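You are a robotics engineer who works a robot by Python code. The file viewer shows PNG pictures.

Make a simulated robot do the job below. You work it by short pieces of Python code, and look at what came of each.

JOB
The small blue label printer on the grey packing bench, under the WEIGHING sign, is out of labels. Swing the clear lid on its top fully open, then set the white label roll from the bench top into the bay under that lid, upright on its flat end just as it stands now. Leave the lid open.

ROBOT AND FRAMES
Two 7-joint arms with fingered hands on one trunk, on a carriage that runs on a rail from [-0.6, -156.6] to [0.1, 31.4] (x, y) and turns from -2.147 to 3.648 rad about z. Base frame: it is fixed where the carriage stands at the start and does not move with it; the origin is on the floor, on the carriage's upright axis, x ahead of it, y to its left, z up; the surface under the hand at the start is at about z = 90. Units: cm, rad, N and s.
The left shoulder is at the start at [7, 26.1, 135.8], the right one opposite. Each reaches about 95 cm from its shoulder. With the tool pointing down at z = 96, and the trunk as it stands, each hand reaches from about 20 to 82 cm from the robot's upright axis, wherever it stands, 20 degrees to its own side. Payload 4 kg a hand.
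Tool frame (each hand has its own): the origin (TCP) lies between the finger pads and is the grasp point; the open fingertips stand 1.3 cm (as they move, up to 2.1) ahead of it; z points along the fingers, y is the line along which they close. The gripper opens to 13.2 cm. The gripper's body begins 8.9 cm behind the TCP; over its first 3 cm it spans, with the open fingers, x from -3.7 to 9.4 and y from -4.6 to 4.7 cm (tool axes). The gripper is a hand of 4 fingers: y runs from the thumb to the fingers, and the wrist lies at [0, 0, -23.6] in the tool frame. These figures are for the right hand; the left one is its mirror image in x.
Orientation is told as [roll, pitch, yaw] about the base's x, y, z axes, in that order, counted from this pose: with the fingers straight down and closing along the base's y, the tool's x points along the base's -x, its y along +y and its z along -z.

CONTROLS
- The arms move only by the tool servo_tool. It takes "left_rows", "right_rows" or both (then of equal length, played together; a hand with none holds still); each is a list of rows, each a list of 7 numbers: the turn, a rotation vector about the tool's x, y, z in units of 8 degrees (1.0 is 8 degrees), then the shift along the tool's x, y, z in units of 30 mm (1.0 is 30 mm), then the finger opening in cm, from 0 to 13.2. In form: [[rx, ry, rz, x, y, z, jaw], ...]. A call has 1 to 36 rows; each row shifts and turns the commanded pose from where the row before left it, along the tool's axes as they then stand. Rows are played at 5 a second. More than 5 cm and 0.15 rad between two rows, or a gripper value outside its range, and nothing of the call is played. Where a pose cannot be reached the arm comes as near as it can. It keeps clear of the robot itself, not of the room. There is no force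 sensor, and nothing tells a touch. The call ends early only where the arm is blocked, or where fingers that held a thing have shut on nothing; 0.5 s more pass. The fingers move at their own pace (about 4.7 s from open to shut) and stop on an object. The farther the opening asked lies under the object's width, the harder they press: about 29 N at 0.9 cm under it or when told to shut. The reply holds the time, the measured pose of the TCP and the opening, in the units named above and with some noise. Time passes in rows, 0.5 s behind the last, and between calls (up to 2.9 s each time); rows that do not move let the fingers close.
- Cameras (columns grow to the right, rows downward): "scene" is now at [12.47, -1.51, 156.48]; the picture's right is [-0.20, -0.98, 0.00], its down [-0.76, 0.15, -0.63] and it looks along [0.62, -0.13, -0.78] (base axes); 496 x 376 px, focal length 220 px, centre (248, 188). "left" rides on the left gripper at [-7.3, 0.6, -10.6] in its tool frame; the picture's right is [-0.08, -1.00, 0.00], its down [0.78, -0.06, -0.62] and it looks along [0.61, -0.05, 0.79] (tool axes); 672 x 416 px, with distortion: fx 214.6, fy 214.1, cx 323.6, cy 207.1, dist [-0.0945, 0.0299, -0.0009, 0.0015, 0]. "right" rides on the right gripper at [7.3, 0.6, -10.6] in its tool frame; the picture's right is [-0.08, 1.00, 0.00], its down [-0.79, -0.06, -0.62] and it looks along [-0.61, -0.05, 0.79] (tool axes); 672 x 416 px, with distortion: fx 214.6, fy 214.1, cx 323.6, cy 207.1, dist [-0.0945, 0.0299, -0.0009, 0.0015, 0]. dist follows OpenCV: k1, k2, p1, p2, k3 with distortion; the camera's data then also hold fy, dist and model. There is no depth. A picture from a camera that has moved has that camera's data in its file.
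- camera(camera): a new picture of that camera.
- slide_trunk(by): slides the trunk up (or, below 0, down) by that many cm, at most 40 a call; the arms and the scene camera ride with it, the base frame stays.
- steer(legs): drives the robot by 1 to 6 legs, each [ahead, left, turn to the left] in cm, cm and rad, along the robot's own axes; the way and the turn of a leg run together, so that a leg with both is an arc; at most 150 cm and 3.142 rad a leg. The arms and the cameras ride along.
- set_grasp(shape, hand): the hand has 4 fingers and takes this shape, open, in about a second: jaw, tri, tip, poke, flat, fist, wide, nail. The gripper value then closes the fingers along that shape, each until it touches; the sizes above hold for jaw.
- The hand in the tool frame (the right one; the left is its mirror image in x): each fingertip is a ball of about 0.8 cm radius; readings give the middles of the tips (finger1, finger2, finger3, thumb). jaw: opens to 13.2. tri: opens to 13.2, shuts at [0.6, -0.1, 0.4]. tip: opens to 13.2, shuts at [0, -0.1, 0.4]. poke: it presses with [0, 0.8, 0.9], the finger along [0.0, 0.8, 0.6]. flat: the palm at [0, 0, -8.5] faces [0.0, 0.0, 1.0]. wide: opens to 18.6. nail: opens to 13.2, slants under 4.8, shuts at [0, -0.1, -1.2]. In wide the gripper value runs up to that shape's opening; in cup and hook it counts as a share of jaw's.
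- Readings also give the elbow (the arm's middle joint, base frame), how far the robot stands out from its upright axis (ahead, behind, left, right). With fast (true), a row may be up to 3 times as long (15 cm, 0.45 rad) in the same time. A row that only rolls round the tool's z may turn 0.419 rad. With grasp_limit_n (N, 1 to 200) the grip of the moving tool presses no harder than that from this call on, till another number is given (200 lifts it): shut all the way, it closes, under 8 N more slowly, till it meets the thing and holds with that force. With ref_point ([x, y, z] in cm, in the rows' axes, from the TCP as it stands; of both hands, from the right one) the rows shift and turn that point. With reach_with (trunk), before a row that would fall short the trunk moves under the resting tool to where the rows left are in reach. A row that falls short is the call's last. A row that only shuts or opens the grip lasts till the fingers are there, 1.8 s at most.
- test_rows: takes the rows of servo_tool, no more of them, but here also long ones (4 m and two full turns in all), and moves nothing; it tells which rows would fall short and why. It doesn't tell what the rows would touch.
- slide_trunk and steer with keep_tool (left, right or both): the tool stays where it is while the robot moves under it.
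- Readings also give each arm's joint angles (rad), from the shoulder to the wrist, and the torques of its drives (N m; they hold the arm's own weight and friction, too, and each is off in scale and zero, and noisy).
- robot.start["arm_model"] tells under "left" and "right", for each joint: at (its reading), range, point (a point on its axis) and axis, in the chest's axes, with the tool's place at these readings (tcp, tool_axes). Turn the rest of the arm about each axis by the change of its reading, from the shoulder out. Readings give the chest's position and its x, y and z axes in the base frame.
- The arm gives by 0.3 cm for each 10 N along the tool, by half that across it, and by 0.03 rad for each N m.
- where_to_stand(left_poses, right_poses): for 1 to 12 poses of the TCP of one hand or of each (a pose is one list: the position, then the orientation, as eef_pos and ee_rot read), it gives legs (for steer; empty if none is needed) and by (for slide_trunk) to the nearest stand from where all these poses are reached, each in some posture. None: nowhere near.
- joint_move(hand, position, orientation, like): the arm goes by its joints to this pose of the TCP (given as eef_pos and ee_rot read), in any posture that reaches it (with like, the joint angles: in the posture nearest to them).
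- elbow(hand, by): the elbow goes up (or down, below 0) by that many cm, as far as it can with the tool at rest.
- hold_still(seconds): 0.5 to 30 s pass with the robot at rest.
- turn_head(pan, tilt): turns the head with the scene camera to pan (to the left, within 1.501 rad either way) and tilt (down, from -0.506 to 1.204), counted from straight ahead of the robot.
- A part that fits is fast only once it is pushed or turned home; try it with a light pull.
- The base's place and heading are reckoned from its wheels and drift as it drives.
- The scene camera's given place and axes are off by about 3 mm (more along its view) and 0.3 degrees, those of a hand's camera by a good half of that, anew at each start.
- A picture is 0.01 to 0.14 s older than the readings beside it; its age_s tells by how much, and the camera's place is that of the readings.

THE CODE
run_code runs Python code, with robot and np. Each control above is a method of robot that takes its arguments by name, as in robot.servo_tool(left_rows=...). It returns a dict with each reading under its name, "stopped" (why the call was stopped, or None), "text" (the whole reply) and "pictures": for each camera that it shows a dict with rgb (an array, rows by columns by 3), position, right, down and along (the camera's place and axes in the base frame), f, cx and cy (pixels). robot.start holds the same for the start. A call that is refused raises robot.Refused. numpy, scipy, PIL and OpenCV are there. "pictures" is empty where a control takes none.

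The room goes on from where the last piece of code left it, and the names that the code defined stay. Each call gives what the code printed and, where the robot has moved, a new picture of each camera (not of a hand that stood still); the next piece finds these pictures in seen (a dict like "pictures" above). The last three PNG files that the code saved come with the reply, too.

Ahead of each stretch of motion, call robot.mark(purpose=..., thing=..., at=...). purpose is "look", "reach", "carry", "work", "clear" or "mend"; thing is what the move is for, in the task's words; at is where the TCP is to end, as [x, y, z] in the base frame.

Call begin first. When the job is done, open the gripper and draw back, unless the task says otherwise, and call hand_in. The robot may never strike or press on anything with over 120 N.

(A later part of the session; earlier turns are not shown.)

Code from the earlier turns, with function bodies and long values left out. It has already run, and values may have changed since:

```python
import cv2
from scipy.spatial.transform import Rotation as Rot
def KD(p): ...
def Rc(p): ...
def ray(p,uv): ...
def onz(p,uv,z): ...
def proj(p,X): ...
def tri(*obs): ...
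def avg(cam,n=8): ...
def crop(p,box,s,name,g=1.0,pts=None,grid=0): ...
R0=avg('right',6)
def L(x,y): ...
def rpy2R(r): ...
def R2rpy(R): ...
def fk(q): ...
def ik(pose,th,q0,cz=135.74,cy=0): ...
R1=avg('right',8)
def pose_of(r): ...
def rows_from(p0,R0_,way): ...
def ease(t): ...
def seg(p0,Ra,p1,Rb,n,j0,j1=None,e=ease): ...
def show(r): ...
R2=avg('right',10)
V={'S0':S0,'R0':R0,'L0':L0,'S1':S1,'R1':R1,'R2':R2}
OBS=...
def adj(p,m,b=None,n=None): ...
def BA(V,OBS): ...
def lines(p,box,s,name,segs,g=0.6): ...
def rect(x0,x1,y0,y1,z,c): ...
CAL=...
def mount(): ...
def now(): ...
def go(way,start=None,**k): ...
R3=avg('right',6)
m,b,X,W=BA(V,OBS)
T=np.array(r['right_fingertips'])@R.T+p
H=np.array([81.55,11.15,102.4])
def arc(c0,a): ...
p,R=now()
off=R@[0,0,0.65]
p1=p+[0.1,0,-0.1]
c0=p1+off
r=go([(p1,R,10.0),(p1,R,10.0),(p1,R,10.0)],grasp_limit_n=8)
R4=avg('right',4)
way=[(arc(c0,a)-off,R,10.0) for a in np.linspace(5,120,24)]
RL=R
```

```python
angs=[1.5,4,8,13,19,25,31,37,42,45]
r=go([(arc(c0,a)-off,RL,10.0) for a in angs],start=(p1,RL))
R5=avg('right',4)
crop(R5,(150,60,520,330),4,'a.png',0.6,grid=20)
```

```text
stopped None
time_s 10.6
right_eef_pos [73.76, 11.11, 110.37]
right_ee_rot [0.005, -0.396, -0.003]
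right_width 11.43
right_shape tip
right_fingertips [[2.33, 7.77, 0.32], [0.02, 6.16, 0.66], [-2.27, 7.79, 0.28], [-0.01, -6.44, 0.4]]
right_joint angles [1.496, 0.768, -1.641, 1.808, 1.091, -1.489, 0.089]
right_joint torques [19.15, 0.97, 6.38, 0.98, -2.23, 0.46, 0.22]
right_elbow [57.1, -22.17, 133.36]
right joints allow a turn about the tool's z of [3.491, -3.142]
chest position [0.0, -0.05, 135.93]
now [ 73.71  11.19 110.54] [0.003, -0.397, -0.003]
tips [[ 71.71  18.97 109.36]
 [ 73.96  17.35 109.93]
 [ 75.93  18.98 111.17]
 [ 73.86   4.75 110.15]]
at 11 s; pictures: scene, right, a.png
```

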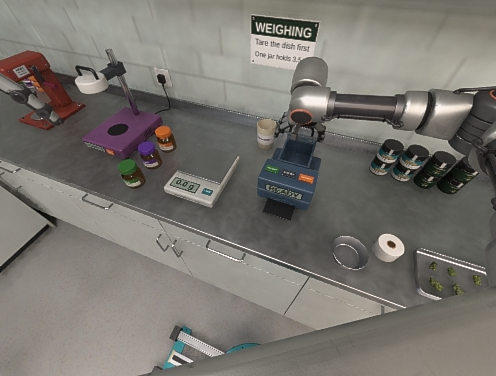

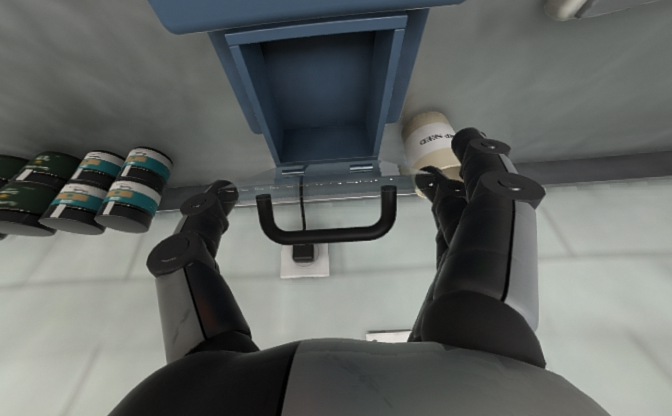

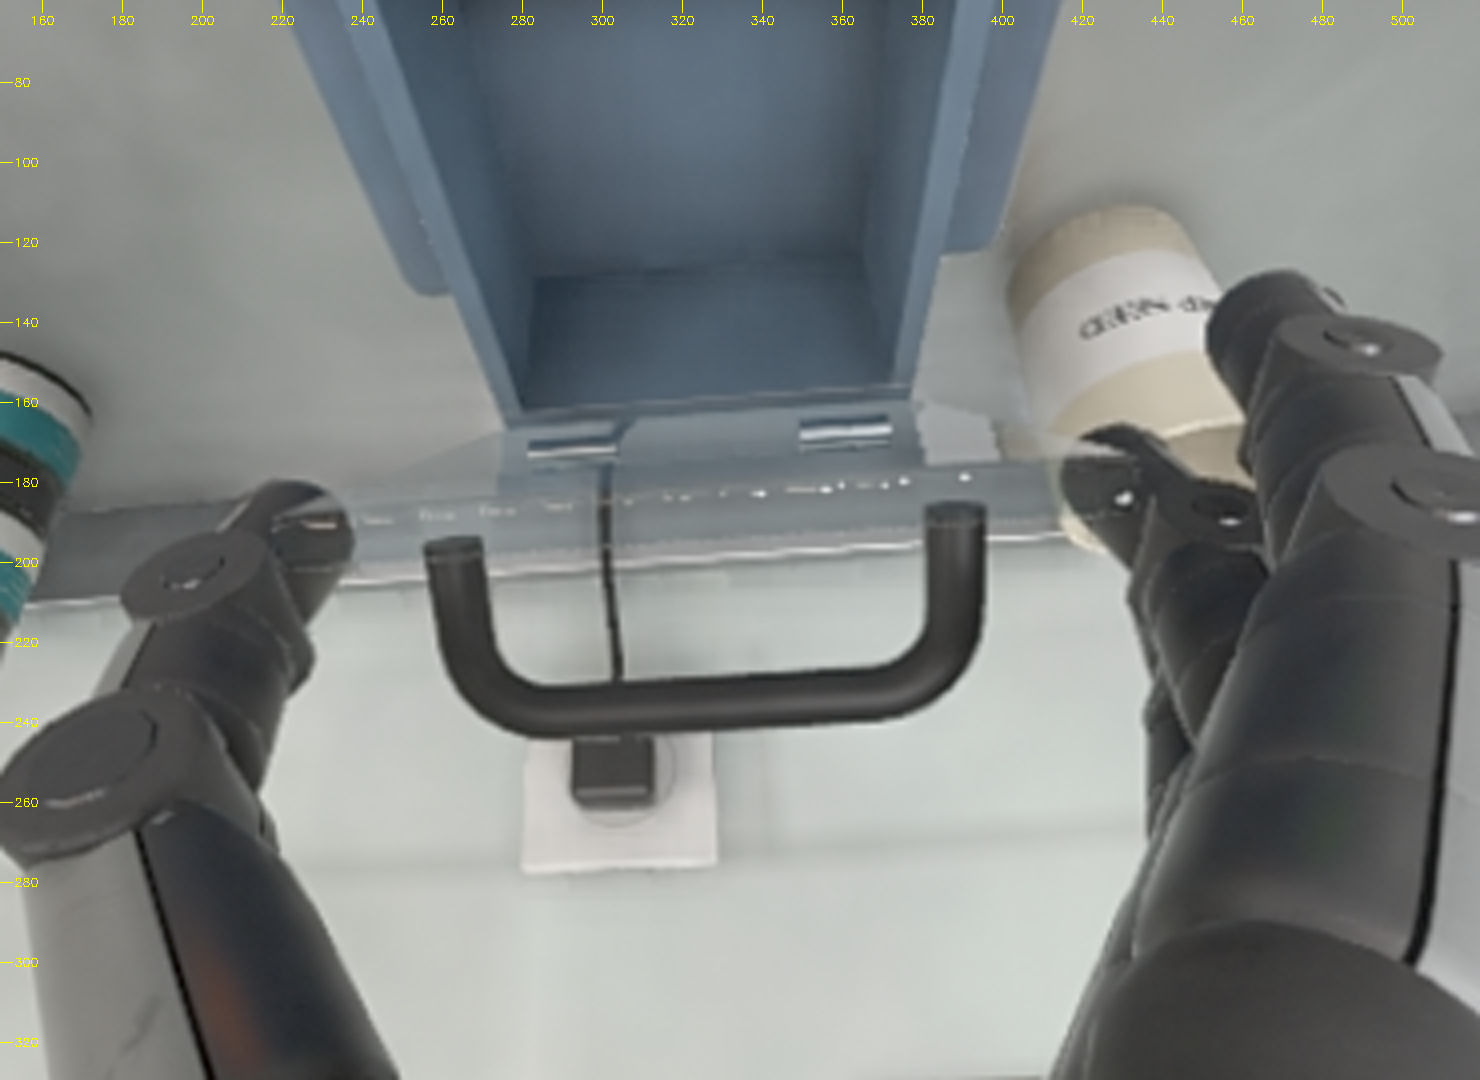

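```python
angs=[48,53,59,65,71,77,83,88,92,95,97]
r=go([(arc(c0,a)-off,RL,10.0) for a in angs],start=(arc(c0,45)-off,RL))
R6=avg('right',4);S6=avg('scene',4)
crop(R6,(150,20,520,290),4,'a.png',0.6,grid=20)
```

```text
stopped None
time_s 13.1
right_eef_pos [82.65, 11.13, 113.75]
right_ee_rot [0.003, -0.395, -0.003]
right_width 11.36
right_shape tip
right_fingertips [[2.33, 7.77, 0.32], [0.02, 6.16, 0.66], [-2.27, 7.79, 0.28], [-0.01, -6.53, 0.48]]
right_joint angles [1.564, 0.684, -1.632, 1.461, 1.182, -1.424, -0.176]
right_joint torques [20.35, 0.04, 6.89, 0.42, -1.92, 0.97, 0.18]
right_elbow [57.47, -19.46, 134.92]
right joints allow a turn about the tool's z of [3.316, -2.793]
chest position [0.07, 0.0, 135.49]
now [ 82.7   11.08 113.84] [0.002, -0.397, -0.002]
tips [[ 80.68  18.86 112.66]
 [ 82.94  17.24 113.24]
 [ 84.91  18.87 114.48]
 [ 82.88   4.55 113.39]]
at 13 s; pictures: scene, right, a.png
```

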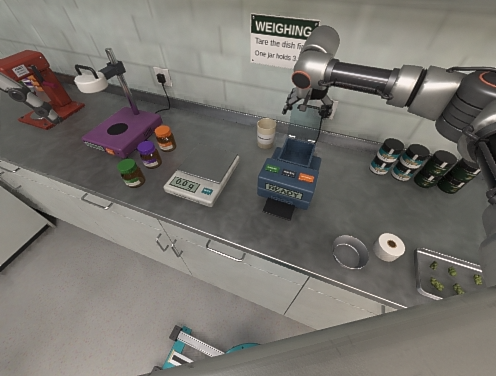

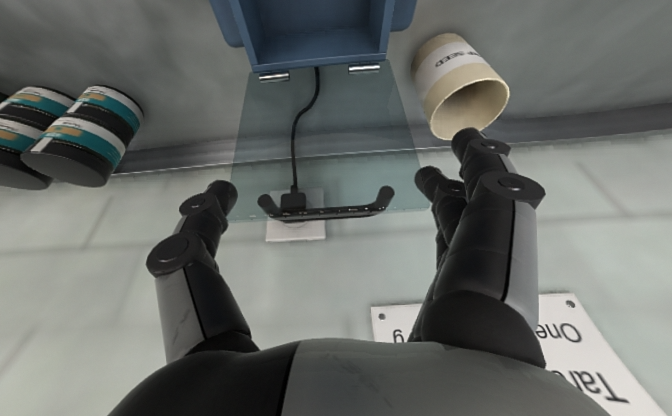

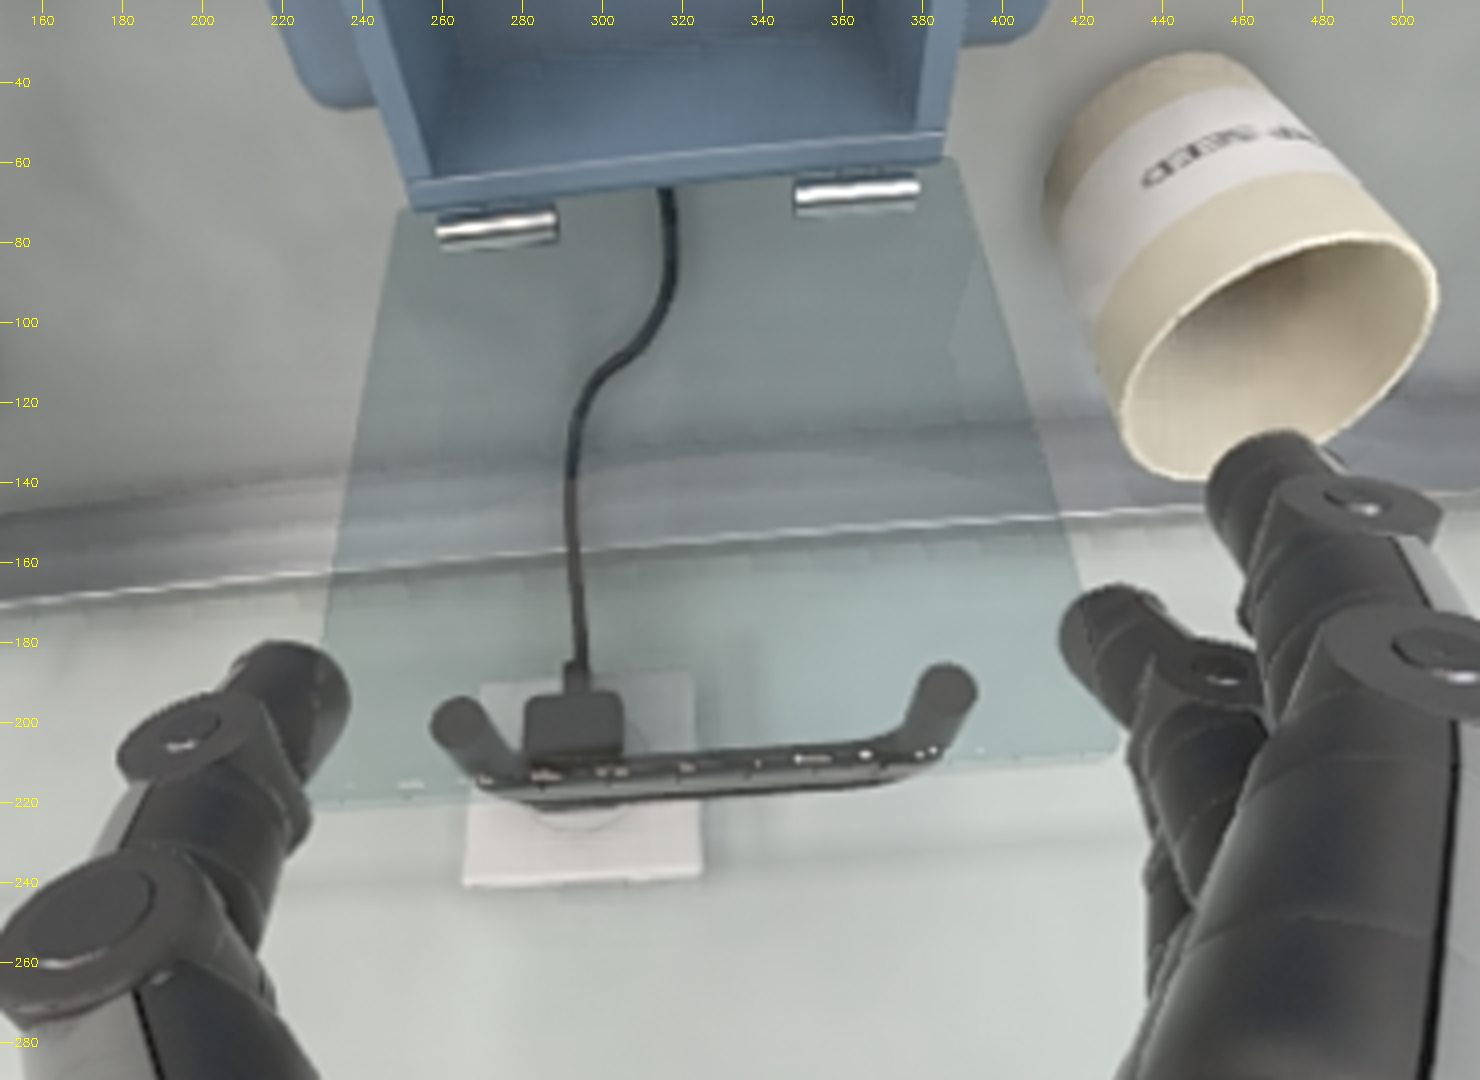

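```python
a_=97
r=go([(arc(c0,a)-off,RL,10.0) for a in (99,101.5,104,106)],start=(arc(c0,97)-off,RL))
R7=avg('right',4);S7=avg('scene',4)
crop(R7,(150,20,520,290),4,'a.png',0.6,grid=20)
def track(pa,pb,uv,h=9,w=12):
    A=np.asarray(pa['rgb'],np.float32).mean(2);B=np.asarray(pb['rgb'],np.float32).mean(2);u,v=int(round(uv[0])),int(round(uv[1]))
    up=lambda a:cv2.resize(a,None,fx=8,fy=8,interpolation=cv2.INTER_CUBIC)
    M=cv2.matchTemplate(up(B[v-h-w:v+h+w+1,u-h-w:u+h+w+1]),up(A[v-h:v+h+1,u-h:u+h+1]),cv2.TM_CCOEFF_NORMED)
    _,q,_,l=cv2.minMaxLoc(M);return np.array(uv)+np.array(l)/8-w,round(q,2)
F6=[(263.5,200.3),(386,192)]
def lidang(p,F):
    q=adj(p,m['R']);(o,d1),(o,d2)=ray(q,F[0]),ray(q,F[1])
    e1=d1/np.hypot(d1[0],d1[2]);e2=d2/np.hypot(d2[0],d2[2]);s=7.0/(e2[1]-e1[1]);c=o+s*(e1+e2)/2
    return c,np.degrees(np.arctan2(c[2]-H[2],H[0]-c[0])),np.hypot(*(c-H)[[0,2]])
F7=[track(R6,R7,u) for u in F6];print(F7)
print(lidang(R6,F6),lidang(R7,[f[0] for f in F7]))
print(proj(adj(R7,m['R']),[X['hL'],X['hR']]),proj(adj(R6,m['R']),[X['hL'],X['hR']]))
```

```text
stopped None
time_s 14.3
right_eef_pos [84.27, 11.13, 113.43]
right_ee_rot [0.004, -0.4, -0.011]
right_width 11.26
right_shape tip
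right_fingertips [[2.33, 7.77, 0.32], [0.07, 6.03, 0.57], [-2.27, 7.79, 0.28], [0.07, -6.36, 0.28]]
right_joint angles [1.557, 0.66, -1.63, 1.386, 1.183, -1.403, -0.216]
right_joint torques [20.12, 0.55, 5.8, -0.22, -2.34, 1.37, 0.07]
right_elbow [57.26, -18.51, 134.93]
right joints allow a turn about the tool's z of [4.189, -2.793]
chest position [-0.25, -0.04, 135.47]
now [ 84.19  11.   113.45] [0.006, -0.4, -0.011]
tips [[ 82.23  18.8  112.29]
 [ 84.4   17.03 112.93]
 [ 86.45  18.77 114.12]
 [ 84.18   4.64 113.12]]
[(array([259.5 , 195.43]), 0.98), (array([388.5 , 185.88]), 0.99)]
(array([ 82.54,  11.08, 114.37]), np.float64(94.73250494019261), np.float64(12.010179114755328)) (array([ 83.35,  11.  , 114.05]), np.float64(98.78592876759218), np.float64(11.784738748789513))
[[366.94  47.36]
 [269.05  56.71]] [[364.26  65.57]
 [274.26  73.08]]
at 14 s; pictures: scene, right, a.png
```

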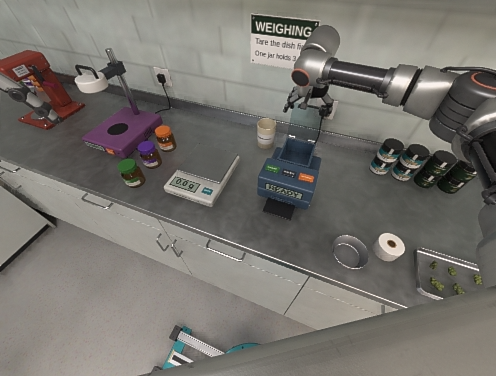

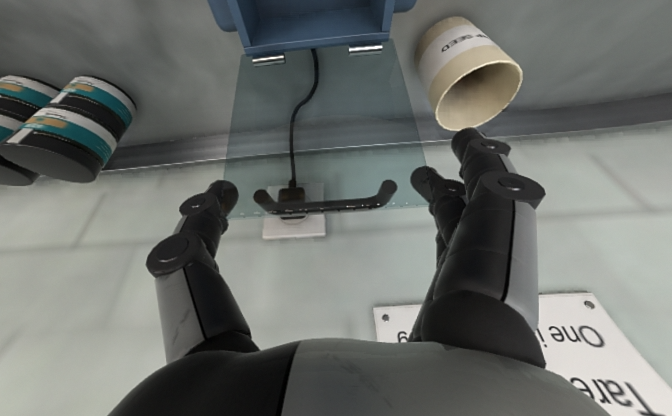

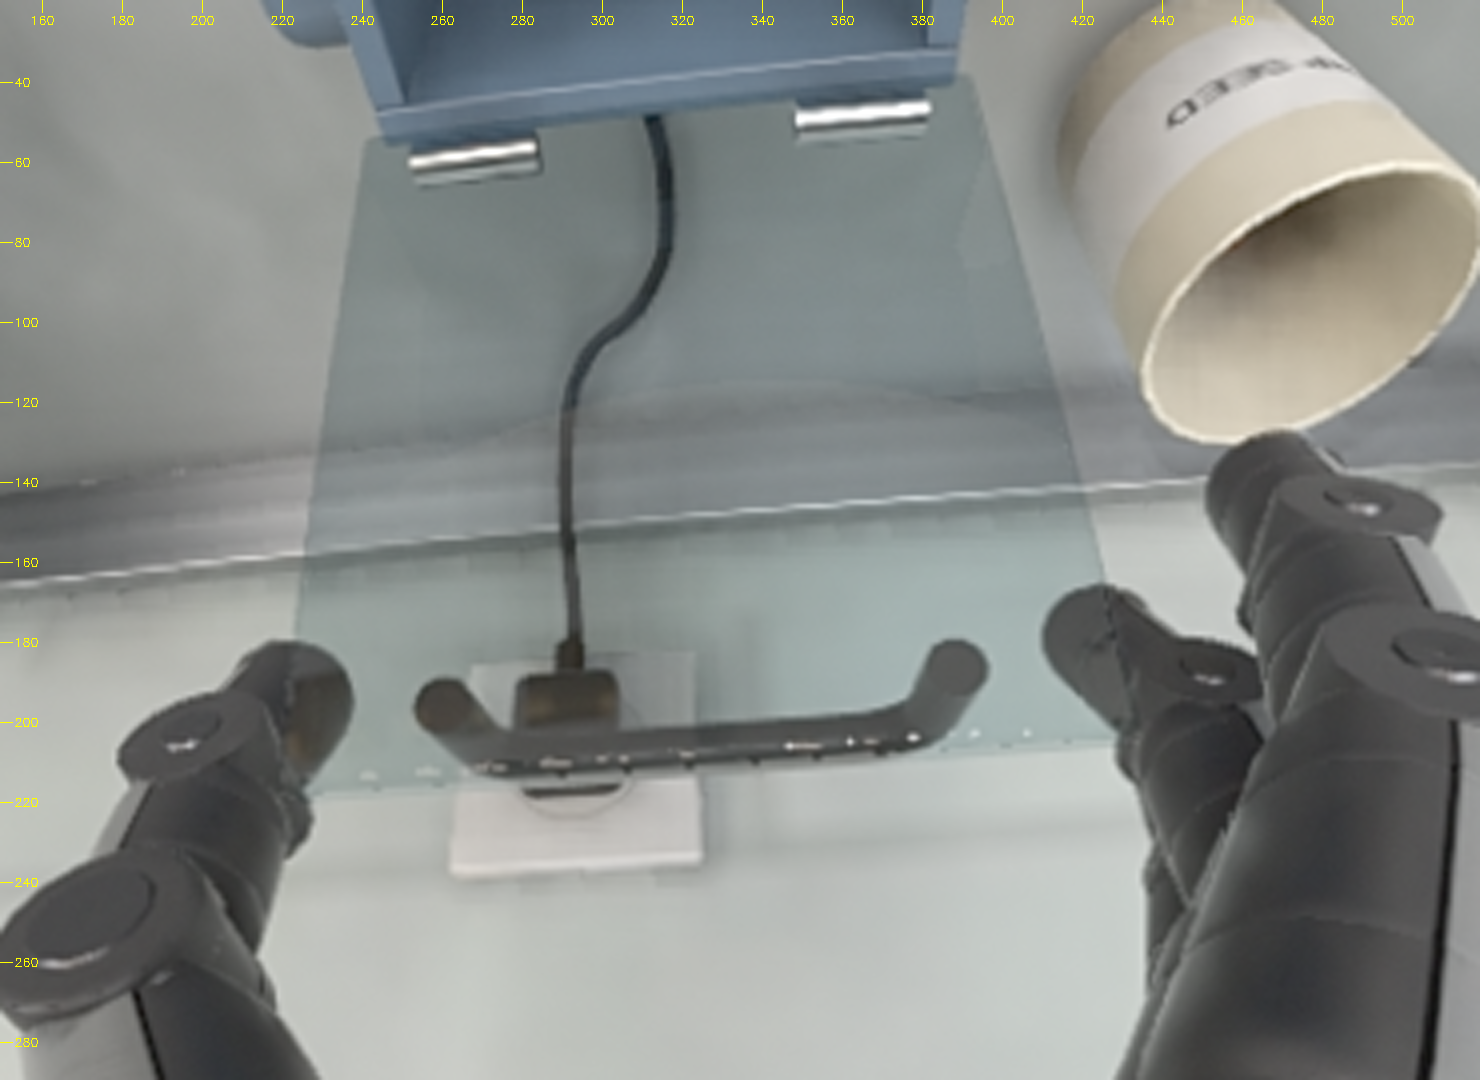

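```python
W5=adj(R5,m['R']);W6=adj(R6,m['R'])
def onx(p,u,x):
    o,d=ray(p,u);return o+d*(x-o[0])/d[0]
print([onx(W5,u,80.75) for u in [(283,129),(365,123),(280,162),(373,156)]])
print([onx(W6,u,80.75) for u in [(320,32),(257,63.5),(378.5,53)]])
crop(R5,(200,0,440,185),6,'a.png',0.6,grid=10)
crop(R0,(140,100,580,370),3,'b.png',0.5,grid=20)
crop(R3,(140,100,580,370),3,'c.png',0.5,grid=20)
t_,Rm=mount()
TC=dict(R0);TC['position']=np.array([7.33,0.57,-10.63]);TC['right'],TC['down'],TC['along']=Rm.T
TC=adj(TC,m['R']*0.5)
print(proj(TC,[[2.22, 7.43, 0.47], [-0.02, 7.4, 0.51], [-2.28, 7.37, 0.5], [0.0, -7.55, 0.41]]))
```

```text
[array([80.75,  6.21, 96.54]), array([80.75, 16.11, 96.66]), array([ 80.75,   6.23, 101.82]), array([ 80.75,  16.25, 101.94])]
[array([80.75, 11.4 , 97.66]), array([ 80.75,   6.15, 102.34]), array([ 80.75,  15.91, 102.52])]
[[455.22 145.52]
 [444.05 180.04]
 [434.86 208.85]
 [206.1  196.08]]
at 14 s; pictures: a.png, b.png, c.png
```

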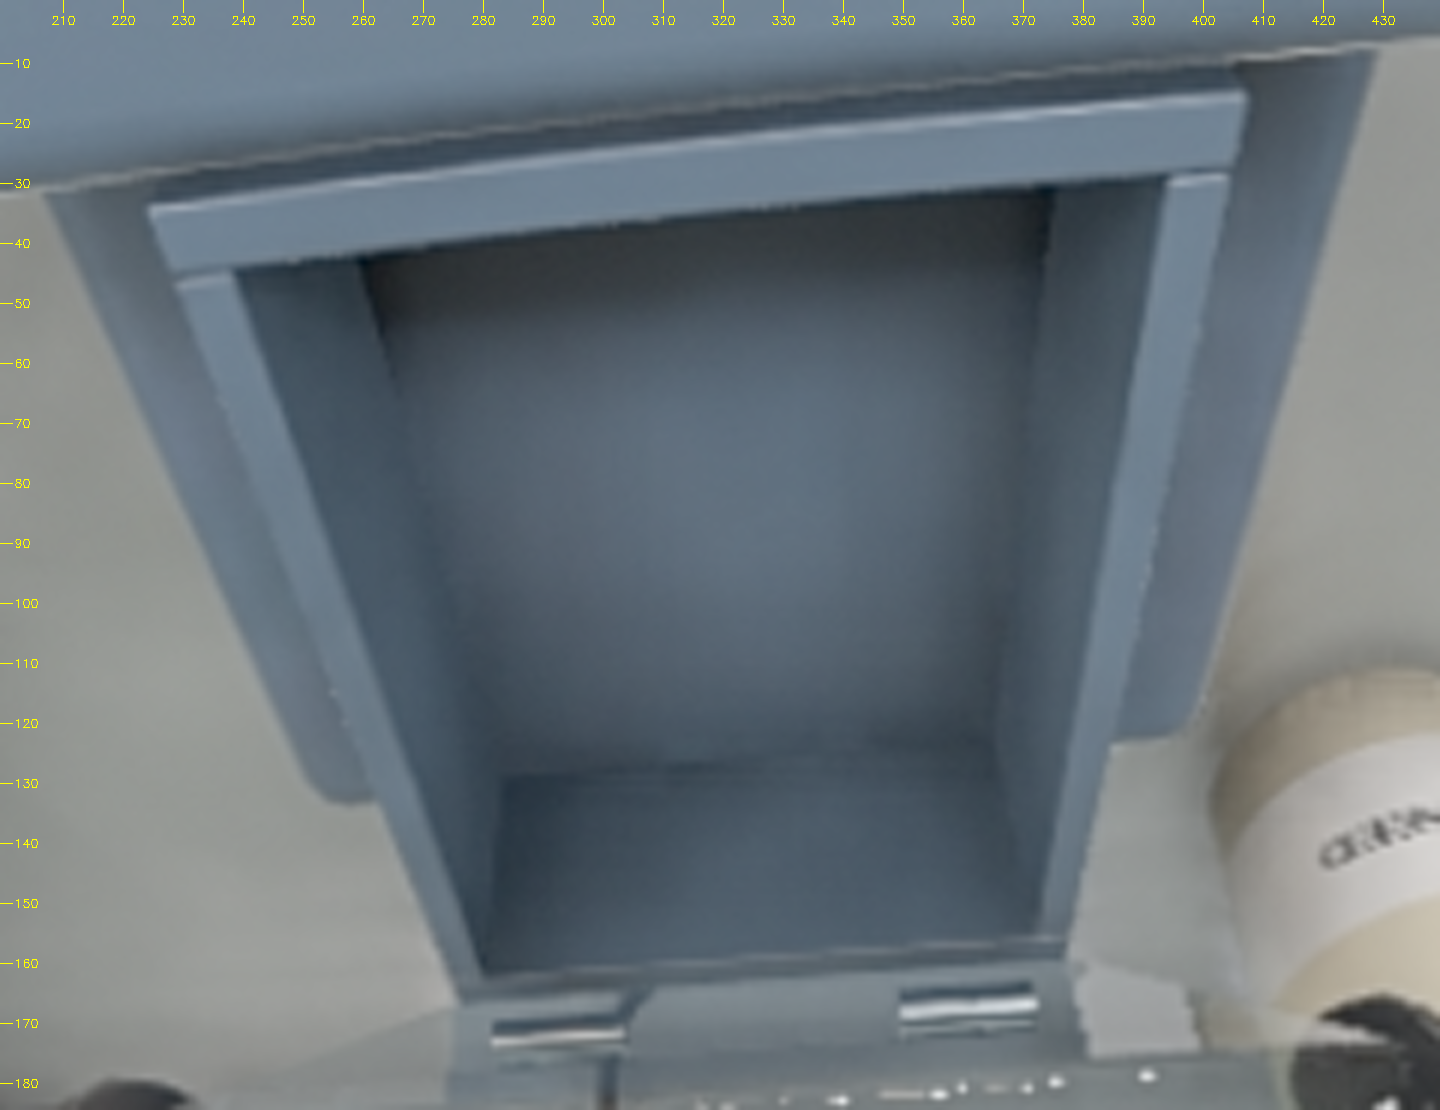

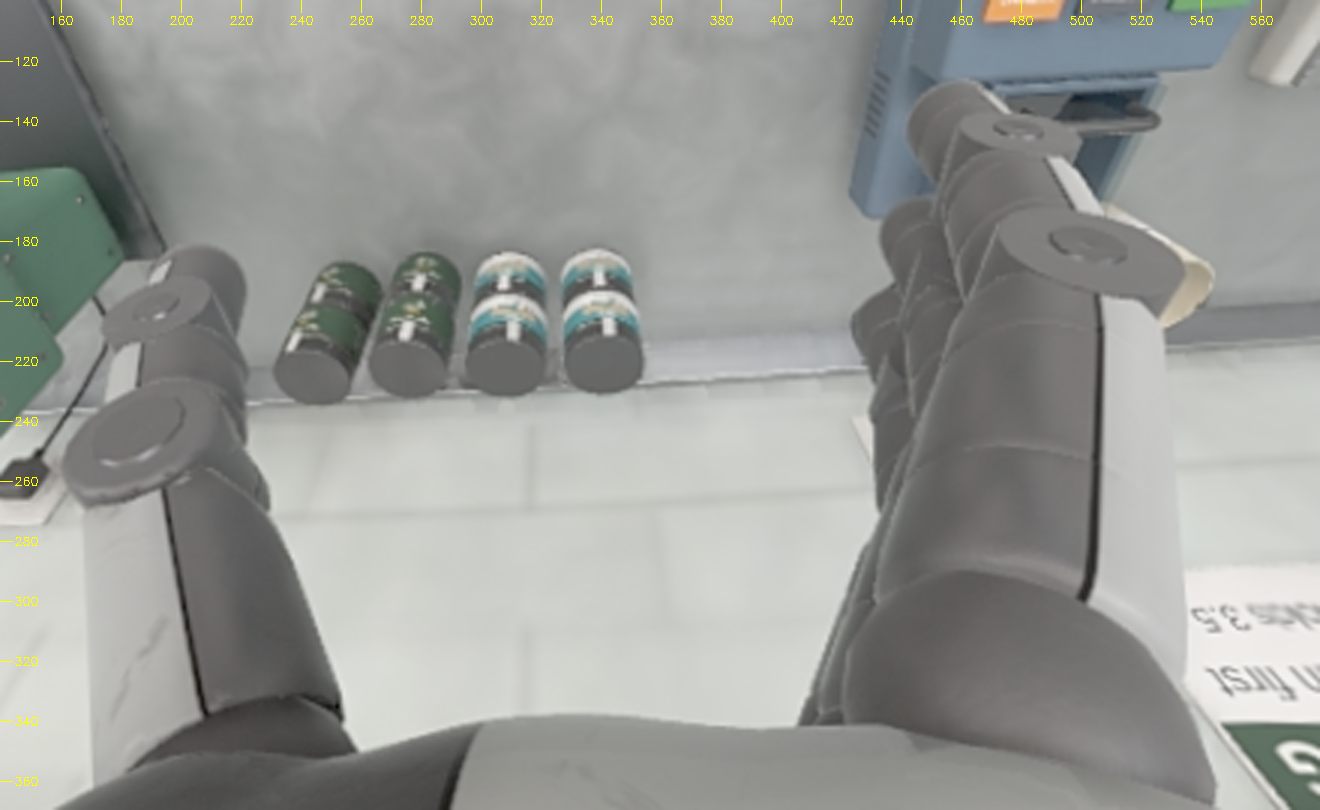

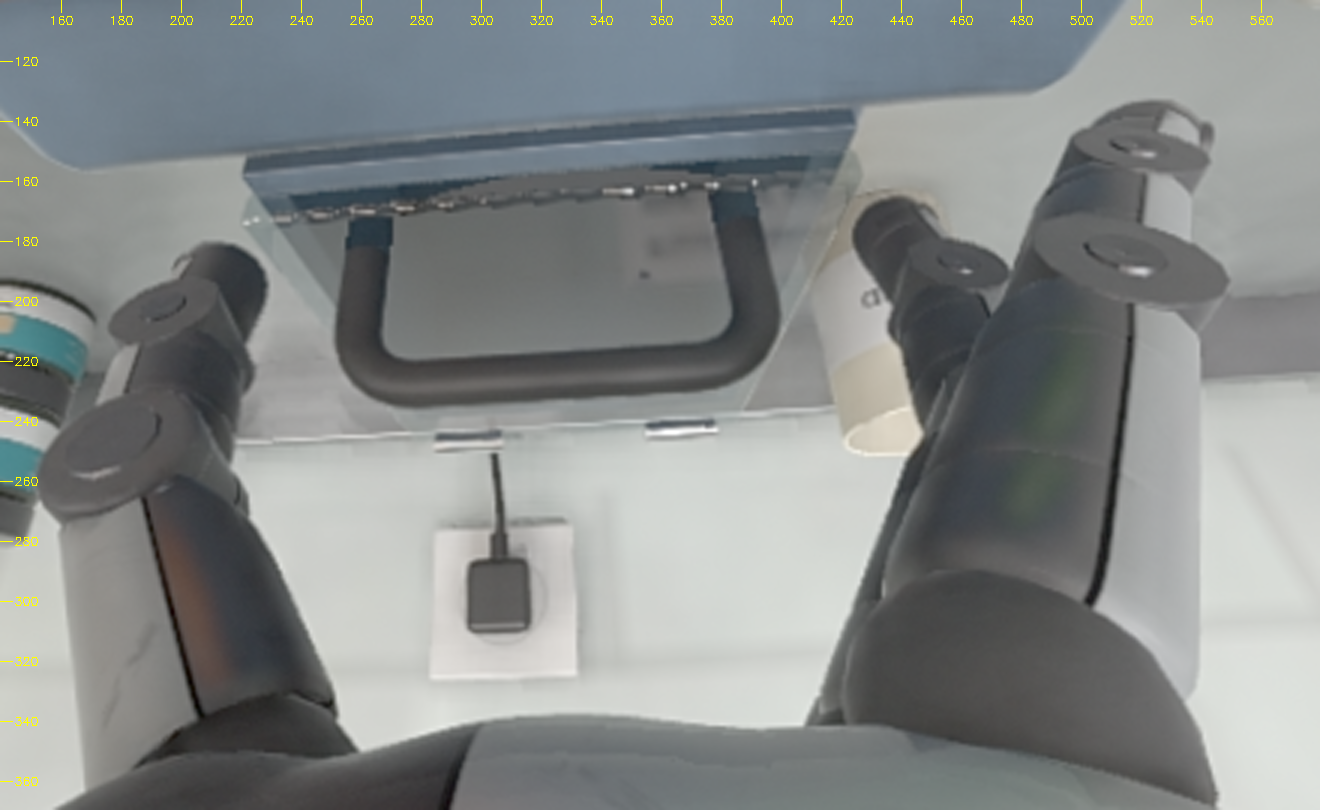

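```python
V['R5']=R5;V['R6']=R6
OBS['flBR']={'R5':(283,129)};OBS['flBL']={'R5':(365,122.5)}
del OBS['flBR'],OBS['flBL']
for k,u in {'hL':(360.8,167.2),'hR':(292.5,171.7),'rimFL':(407.5,14.5),'rimFR':(223.8,34),'inFL':(394.3,28.5),'inFR':(238.5,44.5),'inBR':(280,162),'inBL':(372.8,155.5)}.items(): OBS[k]['R5']=u
for k,u in {'hL':(363.7,67.7),'hR':(273.7,76),'inBR':(257,63.5),'inBL':(378.5,53)}.items(): OBS[k]['R6']=u
m,b,X,W=BA(V,OBS)
print({k:np.r_[v[:3],np.degrees(v[3:])] for k,v in m.items()})
for k in ['roll','hL','hR','rimFL','rimFR','inFL','inFR','inBR','inBL','gBL','oBR']: print(k,X[k])
xb=(X['inBR'][0]+X['inBL'][0])/2
print([onx(W['R5'],u,xb) for u in [(283,129),(365,122.5)]],onx(W['R6'],(320,32),xb))
def ony(p,u,y):
    o,d=ray(p,u);return o+d*(y-o[1])/d[1]
print(ony(W['R5'],(260,44),X['inFR'][1]),ony(W['R5'],(375.5,32),X['inFL'][1]))
print('13.2 thumb',onx(TC,(191,202.5),1.0),onx(TC,(186,242),1.1),'finger1',onx(TC,(480,143),3.25),onx(TC,(502,181),3.35))
print('12.3 thumb',onx(TC,(194,201),1.0),onx(TC,(178,246),1.1),'finger2',onx(TC,(458.5,187),.95))
print('11.4 thumb',onx(TC,(200.5,200.5),1.0),onx(TC,(174,247),1.1),'finger2',onx(TC,(452,186),.95))
for v,us in (('S0',[(287.5,216.6),(288.7,209.4)]),('S1',[(387,261.7)]),('L0',[(535,120)])):
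    print(v,[np.linalg.norm((onz(W[v],u,z)-X['roll'])[:2]).round(2) for u in us for z in (89.8,90,90.2,X['roll'][2])])
print([np.linalg.norm((onz(W['R0'],u,X['roll'][2])-X['roll'])[:2]).round(2) for u in [(298,43),(337,43),(317.5,20),(317.5,66)]])
```

```text
cost 87.07777484490657 145
{'S': array([-0.04, -0.02,  0.29, -0.04, -0.11,  0.08]), 'R': array([-0.06,  0.13,  0.34, -0.15,  0.1 ,  0.07]), 'L': array([ 0.01,  0.13, -0.08, -0.11,  0.03,  0.14])}
roll [ 53.12 -23.64  94.85]
hL [ 81.68  14.86 102.51]
hR [ 81.65   7.35 102.51]
rimFL [ 68.53  16.85 101.49]
rimFR [ 68.48   5.47 101.56]
inFL [ 69.21  16.2  101.53]
inFR [ 69.16   6.14 101.61]
inBR [ 80.92   6.05 101.57]
inBL [ 81.04  16.16 101.54]
gBL [ 64.17  19.26 102.25]
oBR [ 64.18   3.07 102.16]
[array([80.98,  6.01, 96.15]), array([80.98, 16.1 , 96.2 ])] [80.98 11.45 96.64]
[71.41  6.14 96.12] [71.44 16.2  96.03]
13.2 thumb [ 1.   -7.06 -1.65] [ 1.1  -5.69 -4.67] finger1 [ 3.25  7.18 -1.7 ] [ 3.35  5.95 -4.94]
12.3 thumb [ 1.   -6.95 -1.52] [ 1.1  -5.94 -4.88] finger2 [ 0.95  6.89 -1.71]
11.4 thumb [ 1.   -6.56 -1.52] [ 1.1  -6.1  -4.93] finger2 [ 0.95  6.61 -1.58]
S0 [np.float64(3.3), np.float64(3.42), np.float64(3.54), np.float64(6.45), np.float64(1.02), np.float64(1.02), np.float64(1.04), np.float64(3.62)]
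S1 [np.float64(3.41), np.float64(3.49), np.float64(3.57), np.float64(6.2)]
L0 [np.float64(3.16), np.float64(3.28), np.float64(3.41), np.float64(7.48)]
[np.float64(3.61), np.float64(3.57), np.float64(3.63), np.float64(3.5)]
at 14 s; pictures: none, as the robot has not moved
```

```python
robot.mark(purpose="clear",thing="clear lid of the label printer",at=[75,11,115])
try:
    r=robot.set_grasp(shape='jaw',hand='right');show(r)
except robot.Refused as e: print('refused',e)
R8=avg('right',4)
F8=[track(R7,R8,f[0]) for f in F7];print(F8,lidang(R8,[f[0] for f in F8]))
print(proj(adj(R8,m['R']),[X['hL'],X['hR']]))
crop(R8,(150,20,520,290),4,'a.png',0.6,grid=20)
```

```text
stopped None
time_s 15.2
right_eef_pos [84.35, 11.23, 113.33]
right_ee_rot [0.001, -0.4, -0.006]
right_width 13.18
right_shape jaw
right_fingertips [[2.34, 7.4, 0.52], [0.01, 7.37, 0.59], [-2.29, 7.35, 0.46], [-0.05, -7.73, 0.34]]
right_joint angles [1.557, 0.658, -1.63, 1.382, 1.183, -1.401, -0.222]
right_joint torques [20.08, -0.7, 5.76, 0.55, -1.13, 0.67, 0.11]
right_elbow [57.14, -18.13, 134.86]
chest position [-0.07, -0.09, 135.5]
[(array([256.62, 195.3 ]), 0.99), (array([388.38, 185.88]), 1.0)] (array([ 83.14,  10.99, 114.15]), np.float64(97.72286671247006), np.float64(11.862135496920258))
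[[366.44  47.73]
 [268.29  57.54]]
at 15 s; pictures: scene, right, a.png
```

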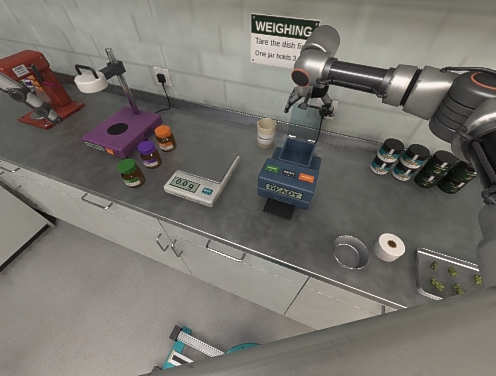

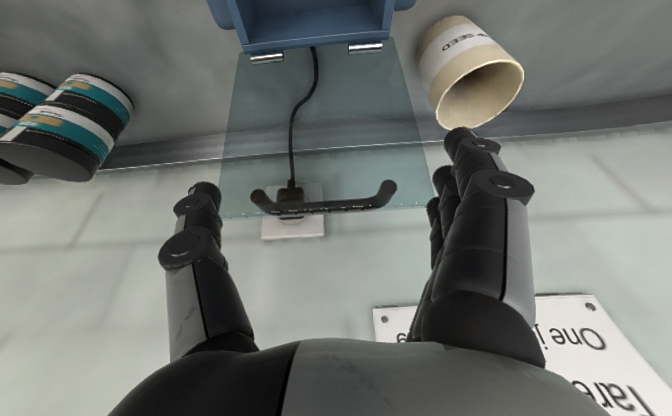

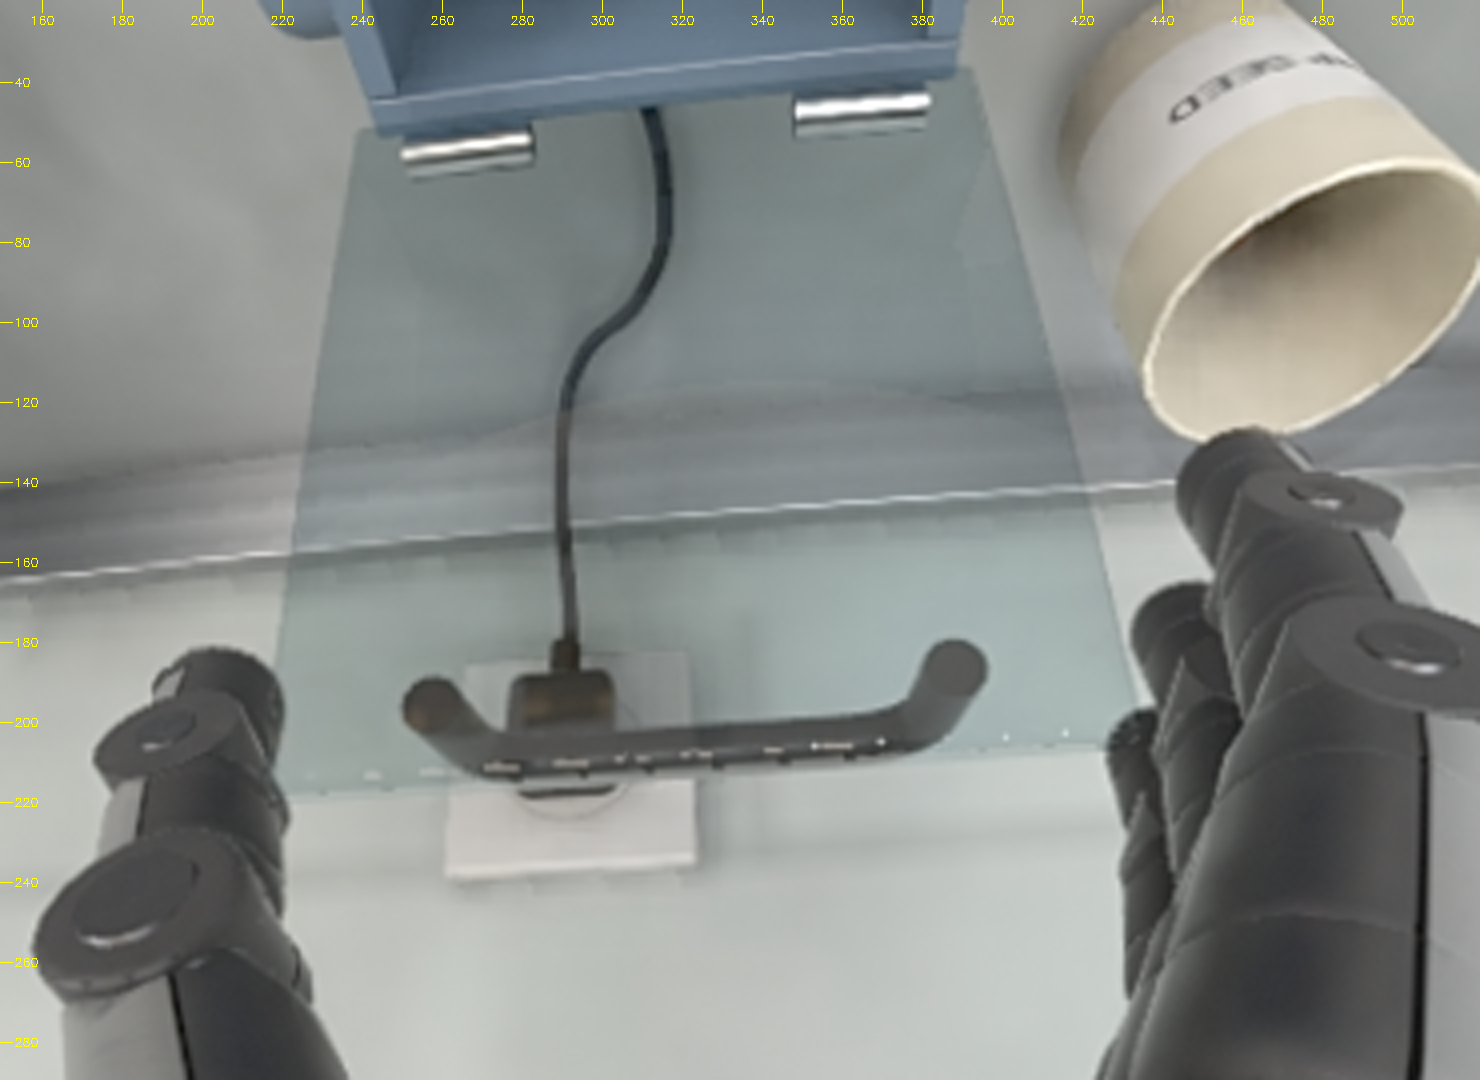

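```python
from scipy.interpolate import BSpline
def spline(ctrl,n,k=2,e=ease):
    ctrl=np.array(ctrl,float);N=len(ctrl)
    kn=np.r_[[0]*k,np.linspace(0,1,N-k+1),[1]*k];c=BSpline(kn,ctrl,k)(np.linspace(0,1,600))
    s=np.r_[0,np.cumsum(np.linalg.norm(np.diff(c,axis=0),axis=1))]
    ss=np.array([e(i/n) for i in range(1,n+1)])*s[-1]
    return np.array([np.interp(ss,s,c[:,i]) for i in range(3)]).T,ss
def slerp(A,B,t): return A@Rot.from_rotvec(Rot.from_matrix(A.T@B).as_rotvec()*t).as_matrix()
p,R=now();RG=rpy2R([0,0,np.radians(-55)])
G=np.array([53.12,-23.64,0])+RG[:,1]*0.1
pts,ss=spline([p,[74.5,11.1,117],[69,8,116],[54,-21,111],G+[0,0,100.5]],20)
way=[]
for q,s in zip(pts,ss):
    t=np.clip((s-7)/(ss[-1]-7),0,1);way.append((q,slerp(R,RG,t),13.2+(9.4-13.2)*t))
print(pts[:8])
print(robot.test_rows(right_rows=rows_from(p,R,way))['text'])
```

```text
[[ 83.89  11.08 113.58]
 [ 82.77  11.08 113.98]
 [ 81.01  11.04 114.58]
 [ 78.66  10.93 115.33]
 [ 75.79  10.65 116.1 ]
 [ 72.51   9.9  116.56]
 [ 69.73   7.53 116.04]
 [ 67.5    4.27 115.41]]
right hand would fall short: row 15 (row 15: joint 4 at its end (1 is at the shoulder); short by 1.2 cm and 0.017 rad; another posture of the arm reaches the last pose; with reach_with the robot looks for a place from which the rows are in reach)
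right fingertips at the last pose, as now bent (base frame): [[58.1, -17.4, 99.8], [59.4, -19.3, 99.7], [60.8, -21.2, 99.8], [47.1, -28.0, 100.0]]
at 15 s; pictures: scene
```

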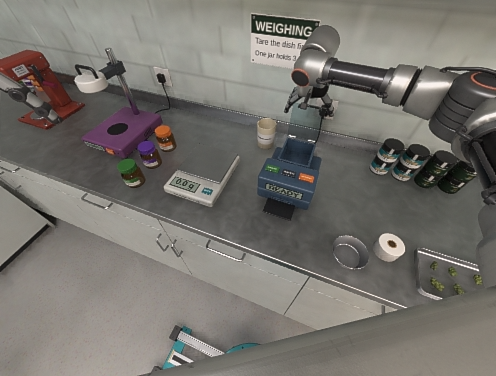

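```python
pts,ss=spline([p,[74.5,11.1,117],[69,8,115],[58,-23,106],G+[0,0,99.5]],20)
way=[]
for q,s in zip(pts,ss):
    t=np.clip((s-7)/(ss[-1]-12),0,1);way.append((q,slerp(R,RG,t),13.2+(9.4-13.2)*t))
print(pts)
tr=robot.test_rows(right_rows=rows_from(p,R,way+[(G+[0,0,z],RG,9.4) for z in (97,94.5)]));print(tr['text'])
```

```text
[[ 83.89  11.08 113.58]
 [ 82.8   11.08 113.97]
 [ 81.06  11.04 114.55]
 [ 78.74  10.93 115.25]
 [ 75.91  10.66 115.93]
 [ 72.66   9.95 116.19]
 [ 70.05   7.68 115.2 ]
 [ 68.24   4.37 114.08]
 [ 66.64   0.76 112.95]
 [ 65.16  -2.99 111.82]
 [ 63.76  -6.78 110.71]
 [ 62.4  -10.48 109.57]
 [ 60.97 -13.92 108.29]
 [ 59.5  -16.98 106.87]
 [ 58.   -19.54 105.31]
 [ 56.54 -21.47 103.68]
 [ 55.2  -22.71 102.09]
 [ 54.13 -23.33 100.73]
 [ 53.44 -23.54  99.82]
 [ 53.2  -23.58  99.5 ]]
every row is in reach
right fingertips at the last pose, as now bent (base frame): [[58.1, -17.4, 93.8], [59.4, -19.3, 93.7], [60.8, -21.1, 93.8], [47.1, -28.0, 94.0]]
at 15 s; pictures: scene
```

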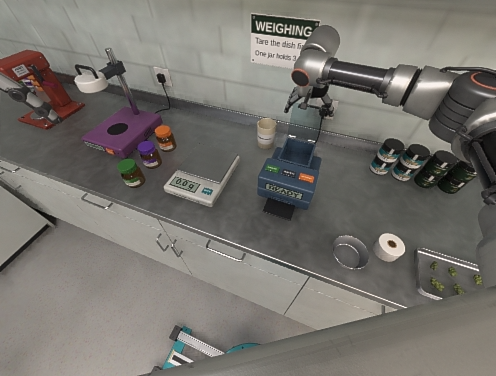

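```python
robot.mark(purpose="reach",thing="white label roll",at=[53.2,-23.6,94.7])
r=go(way,start=(p,R))
R9=avg('right',4);S9=avg('scene',6)
crop(R9,(150,60,520,330),4,'a.png',0.8,grid=20,pts=[X['roll']])
crop(S9,(250,90,340,225),8,'b.png',0.7,grid=10)
```

```text
stopped None
time_s 19.7
right_eef_pos [53.5, -23.54, 99.4]
right_ee_rot [0.002, 0.0, -0.957]
right_width 9.38
right_shape jaw
right_fingertips [[2.28, 5.54, 0.54], [0.01, 5.49, 0.52], [-2.28, 5.49, 0.47], [0.0, -5.78, 0.39]]
right_joint angles [1.227, 1.735, -1.766, 2.445, 1.176, -1.19, 0.74]
right_joint torques [3.27, 8.8, 4.62, 2.72, -1.14, 0.2, 0.08]
right_elbow [37.56, -51.22, 136.33]
right joints allow a turn about the tool's z of [2.269, -3.665]
chest position [0.0, 0.04, 135.75]
now [ 53.37 -23.55  99.53] [0.005, 0.001, -0.956]
tips [[ 56.59 -18.49  99.02]
 [ 57.85 -20.38  99.04]
 [ 59.17 -22.25  99.09]
 [ 48.65 -26.89  99.11]]
at 20 s; pictures: scene, right, a.png, b.png
```

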